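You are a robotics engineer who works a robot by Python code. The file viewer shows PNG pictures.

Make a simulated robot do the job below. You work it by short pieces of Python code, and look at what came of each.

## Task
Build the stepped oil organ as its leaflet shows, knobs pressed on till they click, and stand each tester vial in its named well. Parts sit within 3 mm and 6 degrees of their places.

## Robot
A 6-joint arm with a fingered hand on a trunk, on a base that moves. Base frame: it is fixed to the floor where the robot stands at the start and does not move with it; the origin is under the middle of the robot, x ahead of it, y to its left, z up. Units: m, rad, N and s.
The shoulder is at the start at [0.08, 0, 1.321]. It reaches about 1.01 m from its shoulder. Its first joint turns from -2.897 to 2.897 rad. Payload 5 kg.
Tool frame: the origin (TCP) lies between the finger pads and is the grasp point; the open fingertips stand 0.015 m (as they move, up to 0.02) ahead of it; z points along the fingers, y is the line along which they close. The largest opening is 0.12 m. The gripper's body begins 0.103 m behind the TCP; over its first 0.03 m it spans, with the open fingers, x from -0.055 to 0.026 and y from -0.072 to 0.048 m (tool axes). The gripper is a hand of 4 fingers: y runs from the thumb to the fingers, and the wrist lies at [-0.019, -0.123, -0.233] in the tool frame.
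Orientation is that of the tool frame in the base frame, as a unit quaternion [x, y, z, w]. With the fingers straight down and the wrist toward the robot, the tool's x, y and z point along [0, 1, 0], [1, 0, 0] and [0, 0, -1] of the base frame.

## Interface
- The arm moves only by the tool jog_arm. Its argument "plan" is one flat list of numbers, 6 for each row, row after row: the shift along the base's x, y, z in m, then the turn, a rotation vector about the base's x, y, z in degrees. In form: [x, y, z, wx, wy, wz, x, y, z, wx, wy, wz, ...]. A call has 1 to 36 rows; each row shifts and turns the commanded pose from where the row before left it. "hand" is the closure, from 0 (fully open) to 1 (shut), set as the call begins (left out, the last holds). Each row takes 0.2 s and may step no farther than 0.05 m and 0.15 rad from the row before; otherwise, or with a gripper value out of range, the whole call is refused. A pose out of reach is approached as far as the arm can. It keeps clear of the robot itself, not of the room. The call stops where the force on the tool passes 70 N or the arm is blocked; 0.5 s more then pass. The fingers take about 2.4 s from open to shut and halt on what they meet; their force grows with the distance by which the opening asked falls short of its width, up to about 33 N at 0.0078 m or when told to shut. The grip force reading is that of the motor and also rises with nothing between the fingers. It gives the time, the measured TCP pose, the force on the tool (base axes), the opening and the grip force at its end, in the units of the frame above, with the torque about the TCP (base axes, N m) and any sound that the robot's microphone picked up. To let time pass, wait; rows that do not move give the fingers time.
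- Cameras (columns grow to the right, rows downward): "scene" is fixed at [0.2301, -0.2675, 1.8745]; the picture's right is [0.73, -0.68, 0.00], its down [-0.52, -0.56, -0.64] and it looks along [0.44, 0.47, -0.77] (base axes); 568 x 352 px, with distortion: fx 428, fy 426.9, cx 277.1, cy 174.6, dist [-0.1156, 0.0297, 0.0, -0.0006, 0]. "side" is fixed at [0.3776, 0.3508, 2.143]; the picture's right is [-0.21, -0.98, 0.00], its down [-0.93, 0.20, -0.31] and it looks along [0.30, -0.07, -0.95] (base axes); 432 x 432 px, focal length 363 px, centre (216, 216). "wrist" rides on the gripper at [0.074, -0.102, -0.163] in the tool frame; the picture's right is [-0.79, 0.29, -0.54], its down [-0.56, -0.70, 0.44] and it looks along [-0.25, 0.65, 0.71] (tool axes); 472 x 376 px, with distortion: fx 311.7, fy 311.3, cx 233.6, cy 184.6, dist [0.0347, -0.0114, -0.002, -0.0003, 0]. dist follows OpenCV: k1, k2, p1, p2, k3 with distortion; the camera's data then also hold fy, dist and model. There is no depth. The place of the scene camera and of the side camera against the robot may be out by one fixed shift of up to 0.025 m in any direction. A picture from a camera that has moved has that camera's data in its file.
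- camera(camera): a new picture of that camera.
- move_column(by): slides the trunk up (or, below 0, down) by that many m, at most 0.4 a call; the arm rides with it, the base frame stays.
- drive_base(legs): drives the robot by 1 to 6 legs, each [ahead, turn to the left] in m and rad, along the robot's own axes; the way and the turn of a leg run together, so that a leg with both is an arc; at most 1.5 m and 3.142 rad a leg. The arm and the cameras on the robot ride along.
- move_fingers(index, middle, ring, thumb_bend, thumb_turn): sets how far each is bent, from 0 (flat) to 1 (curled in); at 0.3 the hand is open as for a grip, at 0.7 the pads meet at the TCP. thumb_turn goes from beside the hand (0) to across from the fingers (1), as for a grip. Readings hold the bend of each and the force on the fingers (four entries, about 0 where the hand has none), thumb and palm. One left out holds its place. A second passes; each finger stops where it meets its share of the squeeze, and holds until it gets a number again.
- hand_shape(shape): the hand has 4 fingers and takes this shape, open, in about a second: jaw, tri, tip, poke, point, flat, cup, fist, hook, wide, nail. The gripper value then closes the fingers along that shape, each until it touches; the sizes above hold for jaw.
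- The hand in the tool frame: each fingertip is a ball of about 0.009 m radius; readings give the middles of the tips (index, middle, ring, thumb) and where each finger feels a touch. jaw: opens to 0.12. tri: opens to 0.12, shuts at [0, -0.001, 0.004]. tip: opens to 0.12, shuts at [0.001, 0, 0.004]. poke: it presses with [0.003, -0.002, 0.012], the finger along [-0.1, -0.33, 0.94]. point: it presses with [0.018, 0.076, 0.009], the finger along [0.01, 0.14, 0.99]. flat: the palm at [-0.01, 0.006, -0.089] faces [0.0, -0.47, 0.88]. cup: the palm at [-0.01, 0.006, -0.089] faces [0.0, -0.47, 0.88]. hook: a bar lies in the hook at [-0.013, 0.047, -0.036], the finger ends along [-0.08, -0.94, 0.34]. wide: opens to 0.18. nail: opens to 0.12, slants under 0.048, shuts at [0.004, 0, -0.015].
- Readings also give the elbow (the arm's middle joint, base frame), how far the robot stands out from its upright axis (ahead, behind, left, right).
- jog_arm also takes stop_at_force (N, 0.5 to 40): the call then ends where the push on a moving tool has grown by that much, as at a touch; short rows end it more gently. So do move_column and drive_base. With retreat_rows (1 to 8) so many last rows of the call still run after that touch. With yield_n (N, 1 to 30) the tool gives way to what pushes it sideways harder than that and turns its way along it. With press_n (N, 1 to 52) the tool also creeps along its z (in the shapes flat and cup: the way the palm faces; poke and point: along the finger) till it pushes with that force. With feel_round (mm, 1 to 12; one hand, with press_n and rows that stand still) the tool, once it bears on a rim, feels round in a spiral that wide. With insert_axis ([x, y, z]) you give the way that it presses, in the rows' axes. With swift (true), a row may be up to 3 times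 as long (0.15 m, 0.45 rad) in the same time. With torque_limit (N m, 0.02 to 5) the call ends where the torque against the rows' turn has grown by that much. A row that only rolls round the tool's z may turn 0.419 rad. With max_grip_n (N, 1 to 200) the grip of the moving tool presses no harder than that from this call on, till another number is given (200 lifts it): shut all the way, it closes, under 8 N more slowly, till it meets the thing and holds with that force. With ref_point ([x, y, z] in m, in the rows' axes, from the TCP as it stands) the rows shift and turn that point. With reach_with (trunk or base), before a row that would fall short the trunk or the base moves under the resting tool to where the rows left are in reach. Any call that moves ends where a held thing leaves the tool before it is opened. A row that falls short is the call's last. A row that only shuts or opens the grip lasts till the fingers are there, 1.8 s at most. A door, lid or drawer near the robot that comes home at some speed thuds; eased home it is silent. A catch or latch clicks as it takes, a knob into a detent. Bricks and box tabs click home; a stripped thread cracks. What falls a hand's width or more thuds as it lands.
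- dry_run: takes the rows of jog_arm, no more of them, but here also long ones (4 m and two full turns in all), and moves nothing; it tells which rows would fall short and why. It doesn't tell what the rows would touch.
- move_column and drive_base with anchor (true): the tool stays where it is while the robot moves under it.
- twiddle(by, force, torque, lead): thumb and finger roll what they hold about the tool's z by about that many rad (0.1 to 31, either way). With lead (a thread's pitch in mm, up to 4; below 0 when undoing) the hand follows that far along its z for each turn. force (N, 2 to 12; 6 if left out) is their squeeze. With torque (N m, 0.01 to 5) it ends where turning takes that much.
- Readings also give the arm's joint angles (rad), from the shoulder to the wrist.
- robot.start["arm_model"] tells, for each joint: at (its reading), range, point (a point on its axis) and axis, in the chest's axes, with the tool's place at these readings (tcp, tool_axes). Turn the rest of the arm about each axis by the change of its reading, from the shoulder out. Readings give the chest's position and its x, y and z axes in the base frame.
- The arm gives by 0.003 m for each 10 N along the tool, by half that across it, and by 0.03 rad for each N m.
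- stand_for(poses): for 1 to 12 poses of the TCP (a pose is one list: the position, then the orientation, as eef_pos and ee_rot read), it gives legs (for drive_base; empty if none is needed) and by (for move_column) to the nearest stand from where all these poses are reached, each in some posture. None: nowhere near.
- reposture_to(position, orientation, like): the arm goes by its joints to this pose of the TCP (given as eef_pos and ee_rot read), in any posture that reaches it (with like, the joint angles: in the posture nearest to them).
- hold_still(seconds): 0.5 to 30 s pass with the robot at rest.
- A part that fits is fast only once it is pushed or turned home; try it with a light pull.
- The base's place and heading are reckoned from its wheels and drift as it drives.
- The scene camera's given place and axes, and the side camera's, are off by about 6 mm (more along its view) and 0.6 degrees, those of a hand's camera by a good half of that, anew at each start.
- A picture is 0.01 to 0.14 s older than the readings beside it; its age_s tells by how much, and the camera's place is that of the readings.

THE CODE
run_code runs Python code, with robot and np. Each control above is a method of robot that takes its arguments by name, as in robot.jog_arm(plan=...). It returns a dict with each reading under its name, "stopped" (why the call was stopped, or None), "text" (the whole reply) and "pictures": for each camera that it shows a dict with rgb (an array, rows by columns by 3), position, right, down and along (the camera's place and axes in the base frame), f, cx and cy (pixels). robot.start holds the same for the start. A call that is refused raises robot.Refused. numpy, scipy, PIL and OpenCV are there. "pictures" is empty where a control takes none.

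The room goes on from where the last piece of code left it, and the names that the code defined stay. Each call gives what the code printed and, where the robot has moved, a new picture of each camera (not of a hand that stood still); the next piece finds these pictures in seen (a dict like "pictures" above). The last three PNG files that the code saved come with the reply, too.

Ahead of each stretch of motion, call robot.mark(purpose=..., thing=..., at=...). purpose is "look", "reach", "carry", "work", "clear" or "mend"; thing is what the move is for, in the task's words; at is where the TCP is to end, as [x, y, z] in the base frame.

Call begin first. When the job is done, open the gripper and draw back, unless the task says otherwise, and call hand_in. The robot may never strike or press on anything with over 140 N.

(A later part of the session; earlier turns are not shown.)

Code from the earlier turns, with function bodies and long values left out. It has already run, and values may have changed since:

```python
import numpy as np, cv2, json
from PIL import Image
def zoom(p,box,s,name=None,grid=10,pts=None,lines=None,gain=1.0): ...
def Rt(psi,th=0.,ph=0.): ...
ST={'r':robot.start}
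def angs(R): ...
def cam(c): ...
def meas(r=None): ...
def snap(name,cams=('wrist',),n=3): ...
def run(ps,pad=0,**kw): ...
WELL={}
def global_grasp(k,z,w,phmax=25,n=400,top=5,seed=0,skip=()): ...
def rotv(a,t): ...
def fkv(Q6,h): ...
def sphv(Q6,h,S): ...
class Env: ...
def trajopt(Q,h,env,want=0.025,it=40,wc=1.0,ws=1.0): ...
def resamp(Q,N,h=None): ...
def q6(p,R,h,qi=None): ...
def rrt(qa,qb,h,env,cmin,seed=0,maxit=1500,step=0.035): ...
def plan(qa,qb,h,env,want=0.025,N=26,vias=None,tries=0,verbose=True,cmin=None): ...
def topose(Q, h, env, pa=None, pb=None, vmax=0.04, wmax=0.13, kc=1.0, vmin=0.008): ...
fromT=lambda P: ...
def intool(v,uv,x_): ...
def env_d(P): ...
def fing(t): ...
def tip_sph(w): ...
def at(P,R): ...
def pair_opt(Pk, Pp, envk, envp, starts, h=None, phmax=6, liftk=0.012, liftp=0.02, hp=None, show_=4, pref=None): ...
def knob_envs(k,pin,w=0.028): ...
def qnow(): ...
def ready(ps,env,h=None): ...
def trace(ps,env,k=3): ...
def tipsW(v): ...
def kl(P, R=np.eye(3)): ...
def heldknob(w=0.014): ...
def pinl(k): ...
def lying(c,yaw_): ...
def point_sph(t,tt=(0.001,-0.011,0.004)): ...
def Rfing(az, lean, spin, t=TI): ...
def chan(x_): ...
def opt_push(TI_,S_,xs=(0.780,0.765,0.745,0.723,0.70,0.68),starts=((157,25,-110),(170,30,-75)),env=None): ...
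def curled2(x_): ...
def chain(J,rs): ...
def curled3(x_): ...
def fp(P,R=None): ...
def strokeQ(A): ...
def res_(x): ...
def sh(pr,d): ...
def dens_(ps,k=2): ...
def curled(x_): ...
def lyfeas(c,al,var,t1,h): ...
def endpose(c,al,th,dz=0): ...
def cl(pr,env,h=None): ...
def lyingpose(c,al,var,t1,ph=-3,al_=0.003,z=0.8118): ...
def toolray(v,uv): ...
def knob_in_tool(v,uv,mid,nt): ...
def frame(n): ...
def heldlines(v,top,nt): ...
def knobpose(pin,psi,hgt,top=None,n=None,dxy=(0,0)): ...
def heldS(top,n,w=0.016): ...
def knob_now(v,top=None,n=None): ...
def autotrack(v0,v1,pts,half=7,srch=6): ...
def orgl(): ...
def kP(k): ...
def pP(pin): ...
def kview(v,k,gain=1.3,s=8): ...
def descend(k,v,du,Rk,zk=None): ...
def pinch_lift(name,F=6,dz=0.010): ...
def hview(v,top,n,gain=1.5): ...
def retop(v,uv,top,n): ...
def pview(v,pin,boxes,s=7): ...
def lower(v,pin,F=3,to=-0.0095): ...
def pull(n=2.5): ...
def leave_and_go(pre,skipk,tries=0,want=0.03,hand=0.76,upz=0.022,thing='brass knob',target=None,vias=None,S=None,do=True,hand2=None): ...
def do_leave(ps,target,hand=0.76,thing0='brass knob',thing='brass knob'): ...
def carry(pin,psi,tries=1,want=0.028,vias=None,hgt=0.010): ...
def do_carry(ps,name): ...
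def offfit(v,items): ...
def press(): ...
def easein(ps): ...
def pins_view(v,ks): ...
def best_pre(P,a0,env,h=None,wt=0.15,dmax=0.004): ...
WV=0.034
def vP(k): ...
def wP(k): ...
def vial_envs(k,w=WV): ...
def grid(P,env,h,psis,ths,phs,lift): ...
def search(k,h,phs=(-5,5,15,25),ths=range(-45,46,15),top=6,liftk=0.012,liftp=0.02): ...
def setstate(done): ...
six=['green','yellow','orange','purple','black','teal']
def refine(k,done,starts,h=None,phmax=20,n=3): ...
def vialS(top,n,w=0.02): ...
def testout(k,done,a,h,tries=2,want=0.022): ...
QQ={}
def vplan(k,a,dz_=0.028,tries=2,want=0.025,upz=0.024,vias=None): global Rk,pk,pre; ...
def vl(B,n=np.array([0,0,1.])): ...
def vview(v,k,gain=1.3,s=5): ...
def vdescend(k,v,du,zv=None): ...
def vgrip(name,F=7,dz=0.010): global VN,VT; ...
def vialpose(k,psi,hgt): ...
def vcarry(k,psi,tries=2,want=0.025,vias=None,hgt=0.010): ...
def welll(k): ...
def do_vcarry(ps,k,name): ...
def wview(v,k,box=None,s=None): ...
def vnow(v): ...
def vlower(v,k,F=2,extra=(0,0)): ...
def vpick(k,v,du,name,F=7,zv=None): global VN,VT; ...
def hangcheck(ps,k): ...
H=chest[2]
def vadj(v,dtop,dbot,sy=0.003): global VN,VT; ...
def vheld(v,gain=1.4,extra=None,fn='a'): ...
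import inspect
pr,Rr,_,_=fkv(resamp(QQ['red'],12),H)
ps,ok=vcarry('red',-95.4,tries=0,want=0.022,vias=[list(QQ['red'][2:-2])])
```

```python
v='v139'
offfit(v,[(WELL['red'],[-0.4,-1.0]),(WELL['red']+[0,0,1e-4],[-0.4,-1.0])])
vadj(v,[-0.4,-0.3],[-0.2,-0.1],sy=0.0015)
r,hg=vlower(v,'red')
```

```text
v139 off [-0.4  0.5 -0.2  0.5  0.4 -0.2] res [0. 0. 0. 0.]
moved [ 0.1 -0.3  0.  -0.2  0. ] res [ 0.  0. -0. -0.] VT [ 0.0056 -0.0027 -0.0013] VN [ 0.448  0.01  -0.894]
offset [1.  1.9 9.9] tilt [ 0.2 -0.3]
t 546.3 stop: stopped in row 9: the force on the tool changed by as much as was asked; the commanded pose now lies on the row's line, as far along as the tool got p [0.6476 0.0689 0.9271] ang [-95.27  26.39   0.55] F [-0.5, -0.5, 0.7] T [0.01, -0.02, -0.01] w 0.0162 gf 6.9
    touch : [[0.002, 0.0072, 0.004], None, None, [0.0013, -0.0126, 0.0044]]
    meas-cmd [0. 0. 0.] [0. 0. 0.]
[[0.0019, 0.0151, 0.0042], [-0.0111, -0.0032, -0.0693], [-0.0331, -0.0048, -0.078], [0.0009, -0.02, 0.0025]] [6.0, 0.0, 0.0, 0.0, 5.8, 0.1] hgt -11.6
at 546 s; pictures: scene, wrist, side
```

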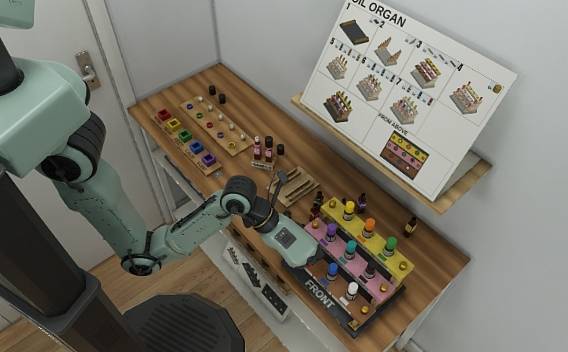

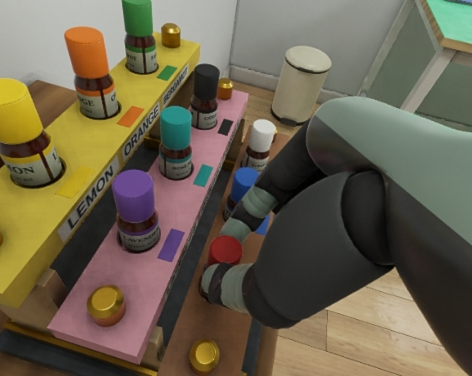

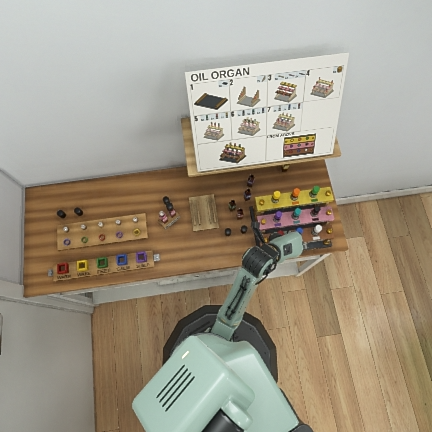

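```python
DONE=six+['white','blue','red']; setstate(DONE)
print(np.round(qnow(),2))
eo=Env(tip_sph(0.07))
for P in [(0.62,0.20,1.05),(0.60,0.18,1.06),(0.64,0.22,1.05),(0.58,0.16,1.05),(0.62,0.24,1.04),(0.56,0.12,1.05)]:
    for a in [(-95,26,0),(-85,20,0),(-75,15,0),(-75,20,-10)]:
        X=(np.array(P),Rt(*a))
        try:
            q=q6(*X,H,qnow()); print(P,a,np.round(q,2),round(cl(X,eo),1))
        except Exception as e: print(P,a,e)
```

```text
[ 1.02 -0.01  2.38 -0.31 -1.64  0.99]
(0.62, 0.2, 1.05) (-95, 26, 0) [ 0.62  0.16  2.57 -0.69 -2.01  0.88] -99
(0.62, 0.2, 1.05) (-85, 20, 0) [ 0.7   0.22  2.57 -0.58 -2.01  0.68] -99
(0.62, 0.2, 1.05) (-75, 15, 0) [ 0.76  0.27  2.57 -0.47 -2.01  0.51] -99
(0.62, 0.2, 1.05) (-75, 20, -10) [ 0.97  0.34  2.57 -0.07 -2.01  0.68] -99
(0.6, 0.18, 1.06) (-95, 26, 0) [ 0.75  0.17  2.57 -0.61 -2.01  0.81] -99
(0.6, 0.18, 1.06) (-85, 20, 0) [ 0.82  0.24  2.57 -0.49 -2.01  0.62] -99
(0.6, 0.18, 1.06) (-75, 15, 0) [ 0.88  0.29  2.57 -0.38 -2.01  0.46] -99
(0.6, 0.18, 1.06) (-75, 20, -10) [ 1.1   0.39  2.57  0.05 -2.01  0.68] -99
(0.64, 0.22, 1.05) (-95, 26, 0) [ 0.51  0.19  2.57 -0.79 -2.01  0.91] -99
(0.64, 0.22, 1.05) (-85, 20, 0) [ 0.58  0.25  2.57 -0.68 -2.01  0.7 ] -99
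(0.64, 0.22, 1.05) (-75, 15, 0) [ 0.64  0.29  2.57 -0.57 -2.01  0.53] -99
(0.64, 0.22, 1.05) (-75, 20, -10) [ 0.85  0.35  2.57 -0.17 -2.01  0.7 ] -99
(0.58, 0.16, 1.05) (-95, 26, 0) [ 0.89  0.1   2.57 -0.47 -2.01  0.82] -99
(0.58, 0.16, 1.05) (-85, 20, 0) [ 0.96  0.18  2.57 -0.35 -2.01  0.63] -99
(0.58, 0.16, 1.05) (-75, 15, 0) [ 1.02  0.24  2.57 -0.24 -2.01  0.47] -99
(0.58, 0.16, 1.05) (-75, 20, -10) [ 1.23  0.34  2.57  0.16 -2.01  0.66] -99
(0.62, 0.24, 1.04) (-95, 26, 0) [ 0.43  0.1   2.57 -0.83 -2.01  0.95] -99
(0.62, 0.24, 1.04) (-85, 20, 0) [ 0.52  0.15  2.57 -0.71 -2.01  0.74] -99
(0.62, 0.24, 1.04) (-75, 15, 0) [ 0.59  0.2   2.57 -0.59 -2.01  0.56] -99
(0.62, 0.24, 1.04) (-75, 20, -10) [ 0.82  0.25  2.57 -0.19 -2.01  0.71] -99
(0.56, 0.12, 1.05) (-95, 26, 0) [ 1.11  0.13  2.57 -0.29 -2.01  0.77] -99
(0.56, 0.12, 1.05) (-85, 20, 0) [ 1.17  0.2   2.57 -0.18 -2.01  0.59] -99
(0.56, 0.12, 1.05) (-75, 15, 0) [ 1.22  0.26  2.57 -0.08 -2.01  0.44] -99
(0.56, 0.12, 1.05) (-75, 20, -10) [ 1.4   0.38  2.57  0.3  -2.01  0.64] -99
at 546 s; pictures: none, as the robot has not moved
```

```python
res=[]
q0=qnow()
org=np.array([[x,y,z] for x,z in ((0.65,0.93),(0.72,0.965),(0.79,1.0)) for y in (0.12,0.07,0,-0.07)])
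for x in (0.60,0.63,0.66,0.69):
  for y in (0.16,0.2,0.24,0.28):
    for z in (1.04,1.08,1.12):
      for a in [(-90,20,20),(-80,15,25),(-70,15,25),(-70,15,35),(-60,10,30),(-80,20,35),(-90,20,35),(-60,15,40)]:
        X=(np.array([x,y,z]),Rt(*a)); q=q6(*X,H,q0)
        if q[2]<2.5 and q[4]>-1.93 and q[1]>-0.15:
            c=cl(X,eo)
            if c>50: res.append((np.abs(q-q0).sum(),(x,y,z),a,np.round(q,2),round(c),round(np.linalg.norm(org-X[0],axis=1).min(),3)))
res.sort(key=lambda t:t[0])
for t in [t for t in res if t[5]>0.15][:14]: print(t)
```

```text
Traceback (most recent call last):
  File "code316", line 8, in <module>
    X=(np.array([x,y,z]),Rt(*a)); q=q6(*X,H,q0)
                                    ~~^^^^^^^^^
  File "code121", line 68, in q6
    else: q,e=ik(np.array(p),R,np.insert(qi,2,0),np.r_[chest[:2],h],yaw)
              ~~^^^^^^^^^^^^^^^^^^^^^^^^^^^^^^^^^^^^^^^^^^^^^^^^^^^^^^^^
  File "code8", line 17, in ik
    pp,RR,pts,axs=fk(q,chest,yaw)
                  ~~^^^^^^^^^^^^^
  File "code8", line 11, in fk
    Ri=Rot.from_rotvec(AX[i]/np.linalg.norm(AX[i])*(q[i]-q0[i])).as_matrix()
                                                         ~~^^^
IndexError: index 6 is out of bounds for axis 0 with size 6
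at 546 s; pictures: none, as the robot has not moved
```

```python
am=robot.start['arm_model']
qq=q0.copy(); q0=np.array(am['at'],float); print(q0, np.round(qnow(),3))
pr,Rr,_,_=fkv(qnow()[None],H); print(pr, meas()[0])
res=[]
org=np.array([[x,y,z] for x,z in ((0.65,0.93),(0.72,0.965),(0.79,1.0)) for y in (0.12,0.07,0,-0.07)])
for x in (0.60,0.63,0.66,0.69):
  for y in (0.16,0.2,0.24,0.28):
    for z in (1.04,1.08,1.12):
      for a in [(-90,20,20),(-80,15,25),(-70,15,25),(-70,15,35),(-60,10,30),(-80,20,35),(-90,20,35),(-60,15,40)]:
        X=(np.array([x,y,z]),Rt(*a)); q_=q6(*X,H,qq)
        if q_[2]<2.5 and q_[4]>-1.93 and q_[1]>-0.15:
            c_=cl(X,eo)
            if c_>50: res.append((round(np.abs(q_-qq).sum(),2),(x,y,z),a,np.round(q_,2),round(c_),round(np.linalg.norm(org-X[0],axis=1).min(),3)))
res.sort(key=lambda t:t[0])
for t_ in [t for t in res if t[5]>0.15][:14]: print(t_)
```

```text
[ 0.524   0.8119  0.      1.7567  0.3327 -1.97   -0.299 ] [ 1.018 -0.01   2.382 -0.312 -1.64   0.992]
[[0.6476 0.0689 0.9271]] [0.6476 0.0689 0.9271]
(np.float64(2.3), (0.69, 0.28, 1.04), (-70, 15, 35), array([-0.  , -0.02,  2.5 , -1.31, -1.75,  0.95]), 123, np.float64(0.179))
(np.float64(2.4), (0.69, 0.16, 1.12), (-90, 20, 35), array([ 0.33,  0.27,  2.44, -1.35, -1.79,  0.81]), 111, np.float64(0.161))
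(np.float64(2.42), (0.66, 0.2, 1.08), (-90, 20, 35), array([ 0.19,  0.11,  2.48, -1.43, -1.83,  0.93]), 127, np.float64(0.152))
(np.float64(2.42), (0.69, 0.24, 1.08), (-80, 20, 35), array([ 0.1 ,  0.11,  2.49, -1.37, -1.79,  0.92]), 120, np.float64(0.169))
(np.float64(2.54), (0.69, 0.28, 1.04), (-80, 20, 35), array([-0.03,  0.04,  2.41, -1.43, -1.84,  1.09]), 132, np.float64(0.179))
(np.float64(2.57), (0.66, 0.24, 1.04), (-90, 20, 35), array([ 0.06,  0.04,  2.4 , -1.49, -1.89,  1.1 ]), 137, np.float64(0.154))
(np.float64(2.6), (0.69, 0.24, 1.08), (-90, 20, 35), array([ 0.09,  0.19,  2.37, -1.51, -1.89,  0.97]), 120, np.float64(0.169))
(np.float64(2.66), (0.69, 0.2, 1.12), (-90, 20, 35), array([ 0.21,  0.27,  2.43, -1.45, -1.84,  0.82]), 113, np.float64(0.175))
(np.float64(2.67), (0.63, 0.24, 1.04), (-90, 20, 35), array([ 0.03, -0.03,  2.48, -1.52, -1.91,  1.09]), 155, np.float64(0.164))
(np.float64(2.67), (0.66, 0.28, 1.04), (-80, 20, 35), array([-0.07, -0.03,  2.48, -1.46, -1.87,  1.09]), 158, np.float64(0.187))
(np.float64(2.69), (0.69, 0.28, 1.08), (-80, 20, 35), array([-0.03,  0.13,  2.46, -1.47, -1.86,  0.94]), 122, np.float64(0.199))
(np.float64(2.71), (0.66, 0.24, 1.08), (-90, 20, 35), array([ 0.06,  0.13,  2.46, -1.54, -1.9 ,  0.95]), 143, np.float64(0.177))
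(np.float64(2.92), (0.69, 0.24, 1.12), (-90, 20, 35), array([ 0.09,  0.28,  2.41, -1.56, -1.89,  0.83]), 115, np.float64(0.197))
(np.float64(3.06), (0.66, 0.24, 1.12), (-90, 20, 35), array([ 0.06,  0.24,  2.5 , -1.59, -1.9 ,  0.79]), 139, np.float64(0.205))
at 546 s; pictures: none, as the robot has not moved
```

```python
fin=(np.array([0.66,0.24,1.08]),Rt(-90,20,35))
ps,ok=leave_and_go(fin,(),tries=0,want=0.04,upz=0.030,S=tip_sph(WV)); print(ok)
for w_ in (0.05,0.08,0.12):
    e_=Env(tip_sph(w_)); print(w_,[round(cl(P,e_)) for P in ps])
```

```text
init 2 cost 0.4785 min 14.4
   [(14.4, 'red', 0, 6), (25.1, 'blue', 0, 0), (35.2, 'pink', 0, 6), (36.0, 'purple', 7, 6), (39.0, 'redb', 0, 6)]
rows 13 ik 0.0000 dry True [(-0.5, 'red', 1, 6), (10.4, 'redb', 0, 6), (11.3, 'blue', 0, 2), (17.2, 'pink', 0, 6)]
   0 [0.648 0.069 0.927] [-95.27  26.39   0.55] -1
   3 [0.648 0.069 0.951] [-95.27  26.39   0.55] 9
   6 [0.66  0.078 0.997] [-95.12  28.07   4.12] 38
   9 [0.678 0.155 1.056] [-94.42  23.57  21.43] 98
   12 [0.66 0.24 1.08] [-90.  20.  35.] 143
True
0.05 [5, 6, 8, 14, 25, 38, 42, 52, 72, 97, 120, 131, 143]
0.08 [-7, -7, -4, 8, 22, 37, 42, 59, 75, 98, 120, 131, 143]
0.12 [-15, -15, -5, 7, 22, 36, 39, 58, 82, 102, 120, 131, 143]
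at 546 s; pictures: scene, wrist, side
```

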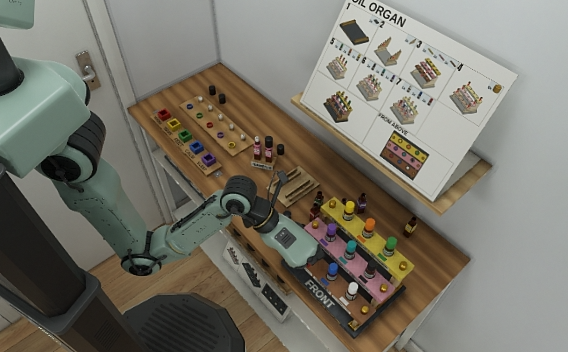

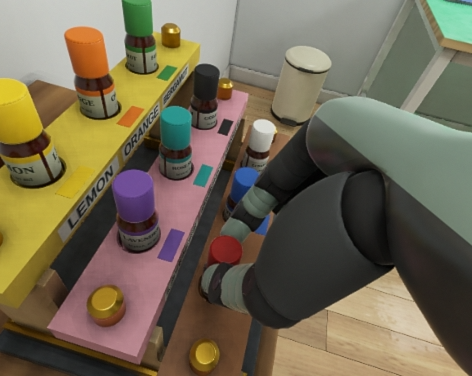

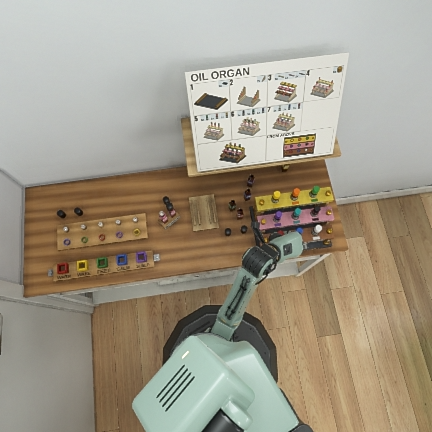

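```python
robot.mark(purpose='clear',thing='red tester vial',at=[0.66,0.24,1.08])
r=run(ps[:5],hand=0.70)
assert r['gripper_width']>0.02 and max(r['finger forces'])<1 and not r['stopped']
snap('v140',('wrist',),1)
r=run(ps[5:],pad=1,hand=0.0); print(r['finger forces'])
o=snap('v141',('scene','side','wrist'),4)
Image.fromarray(zoom(cam('v140'),(0,0,472,376),2,None,0,None,None,1.2)).save('/tmp/a.png')
```

```text
t 548.8 stop: None p [0.6495 0.0702 0.964 ] ang [-95.21  26.88   0.83] F [-0.2, -0.3, 0.1] T [0.02, -0.04, -0.02] w 0.0364 gf 0.1
    meas-cmd [-0.2 -0.1 -0.6] [ 0.27 -0.13  0.14]
t 551.1 stop: None p [0.6584 0.2394 1.0789] ang [-90.2   20.27  35.25] F [-0.2, -1.3, -1.1] T [0.0, -0.02, 0.0] w 0.1115 gf 0.1
    meas-cmd [-1.6 -0.6 -1.1] [-0.24 -0.27 -0.28]
[0.0, 0.1, 0.0, 0.0, 0.0, 0.1]
at 552 s; pictures: scene, wrist, side, a.png
```

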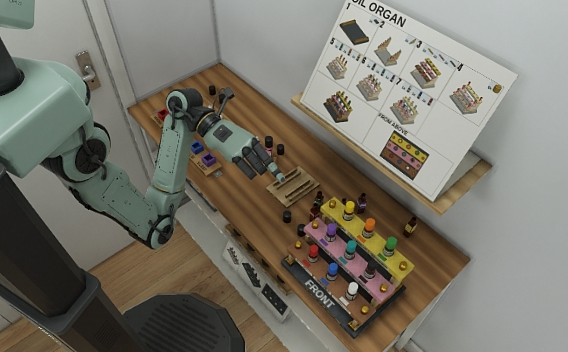

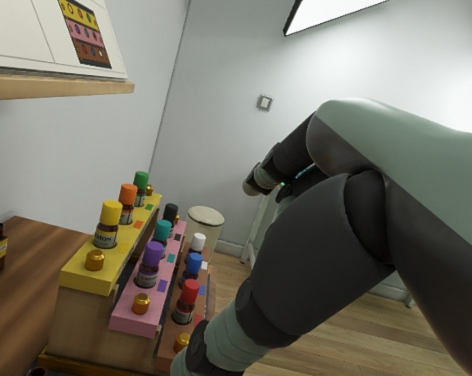

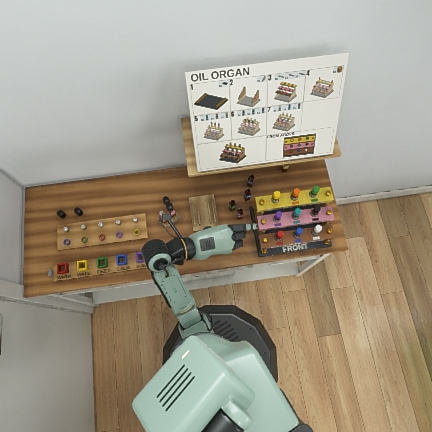

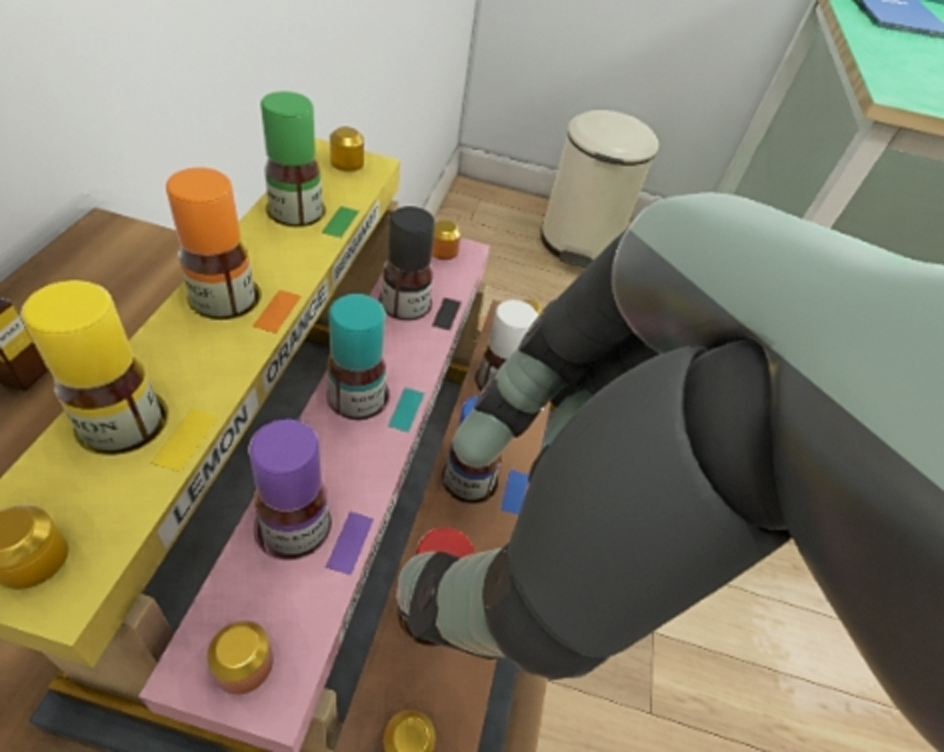

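```python
def crop(img,b,s): return np.array(Image.fromarray(np.uint8(np.clip(img,0,255))).crop(b).resize(((b[2]-b[0])*s,(b[3]-b[1])*s),Image.LANCZOS))
S0=robot.start['pictures']
sc1=cam('v141','scene')['rgb'] if 'scene' in str(inspect.signature(cam)) or True else None
try: sc1=cam('v141','scene')['rgb']; sd1=cam('v141','side')['rgb']; w1=cam('v141','wrist')['rgb']
except Exception as e: print(e); sc1=seen['scene']['rgb']; sd1=seen['side']['rgb']; w1=seen['wrist']['rgb']
Image.fromarray(np.vstack([crop(S0['scene']['rgb'],(110,50,480,345),3),crop(sc1,(110,50,480,345),3)])).save('/tmp/a.png')
Image.fromarray(np.vstack([crop(S0['side']['rgb'],(20,120,360,300),4),crop(sd1,(20,120,360,300),4)])).save('/tmp/b.png')
Image.fromarray(crop(w1*1.25,(30,160,250,376),5)).save('/tmp/c.png')
```

```text
Traceback (most recent call last):
  File "code321", line 3, in <module>
    sc1=cam('v141','scene')['rgb'] if 'scene' in str(inspect.signature(cam)) or True else None
        ~~~^^^^^^^^^^^^^^^^
TypeError: cam() takes 1 positional argument but 2 were given
at 552 s; pictures: none, as the robot has not moved
```

```python
sc1=np.array(seen['scene']['rgb'],float); sd1=np.array(seen['side']['rgb'],float); w1=np.array(seen['wrist']['rgb'],float)
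Image.fromarray(np.vstack([crop(S0['scene']['rgb'],(110,50,480,345),3),crop(sc1,(110,50,480,345),3)])).save('/tmp/a.png')
Image.fromarray(np.vstack([crop(S0['side']['rgb'],(20,120,360,300),4),crop(sd1,(20,120,360,300),4)])).save('/tmp/b.png')
Image.fromarray(crop(w1*1.25,(30,160,250,376),5)).save('/tmp/c.png')
```

```text
at 552 s; pictures: a.png, b.png, c.png
```

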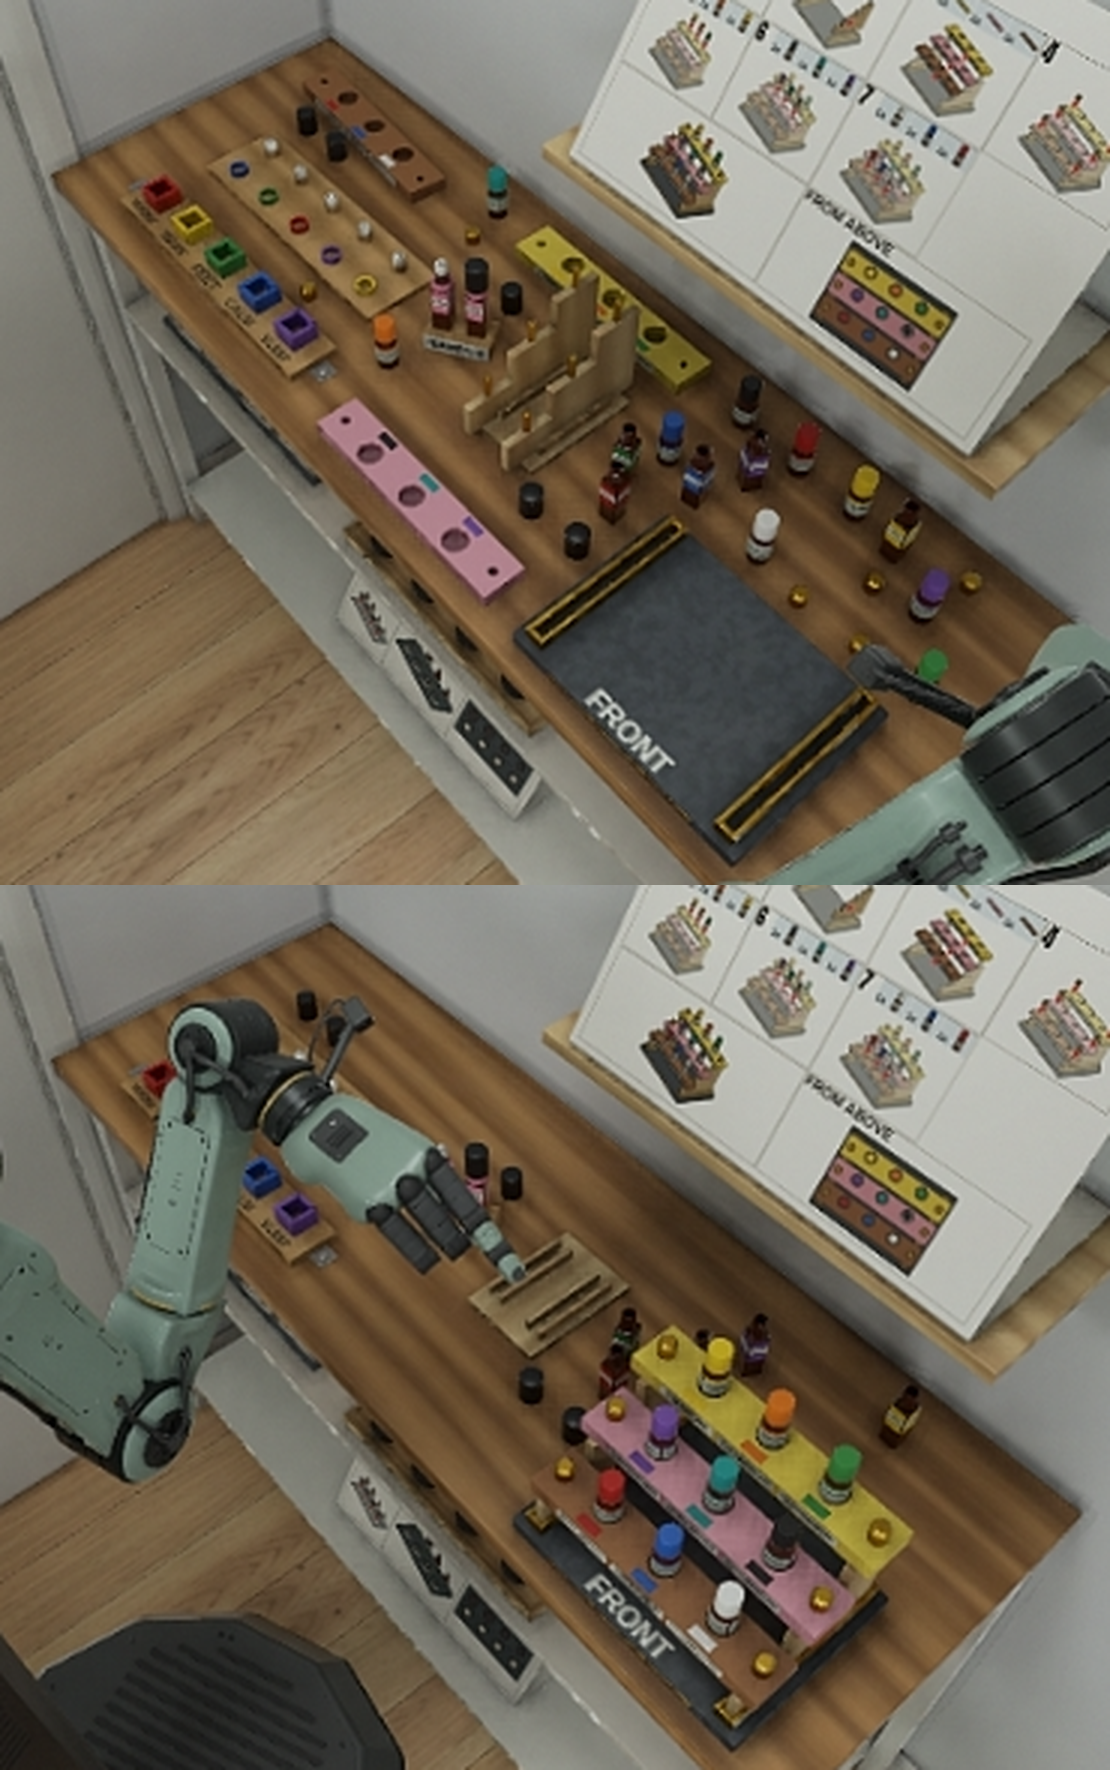

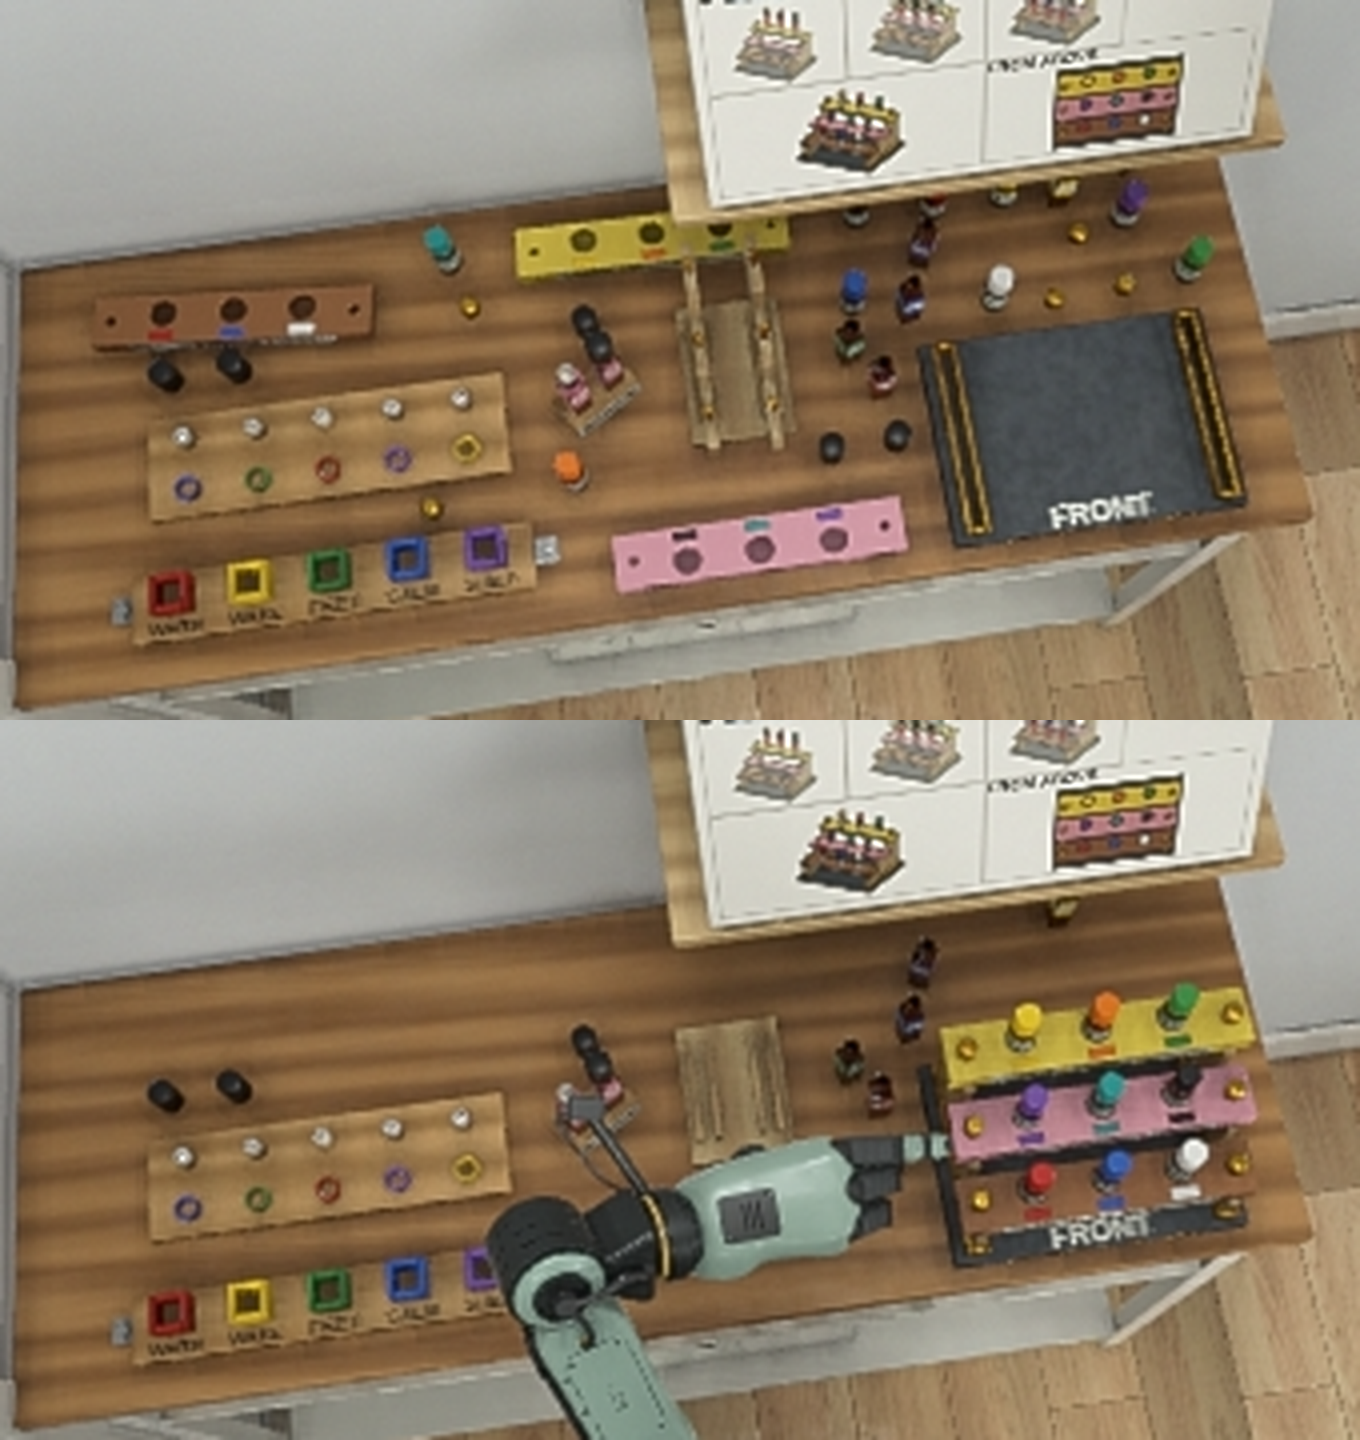

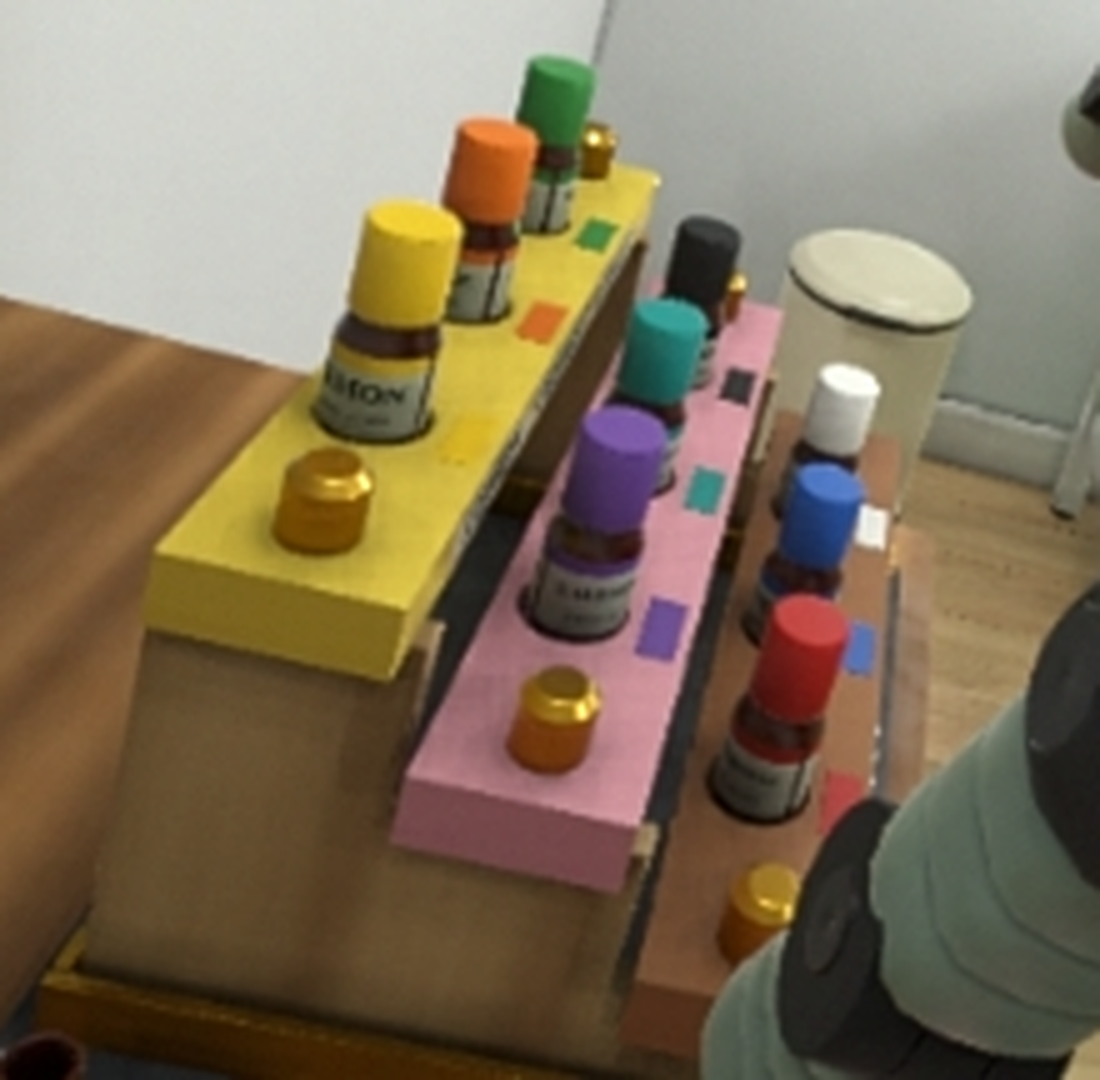

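Request:
hand_in()

```text
Handed in.
```

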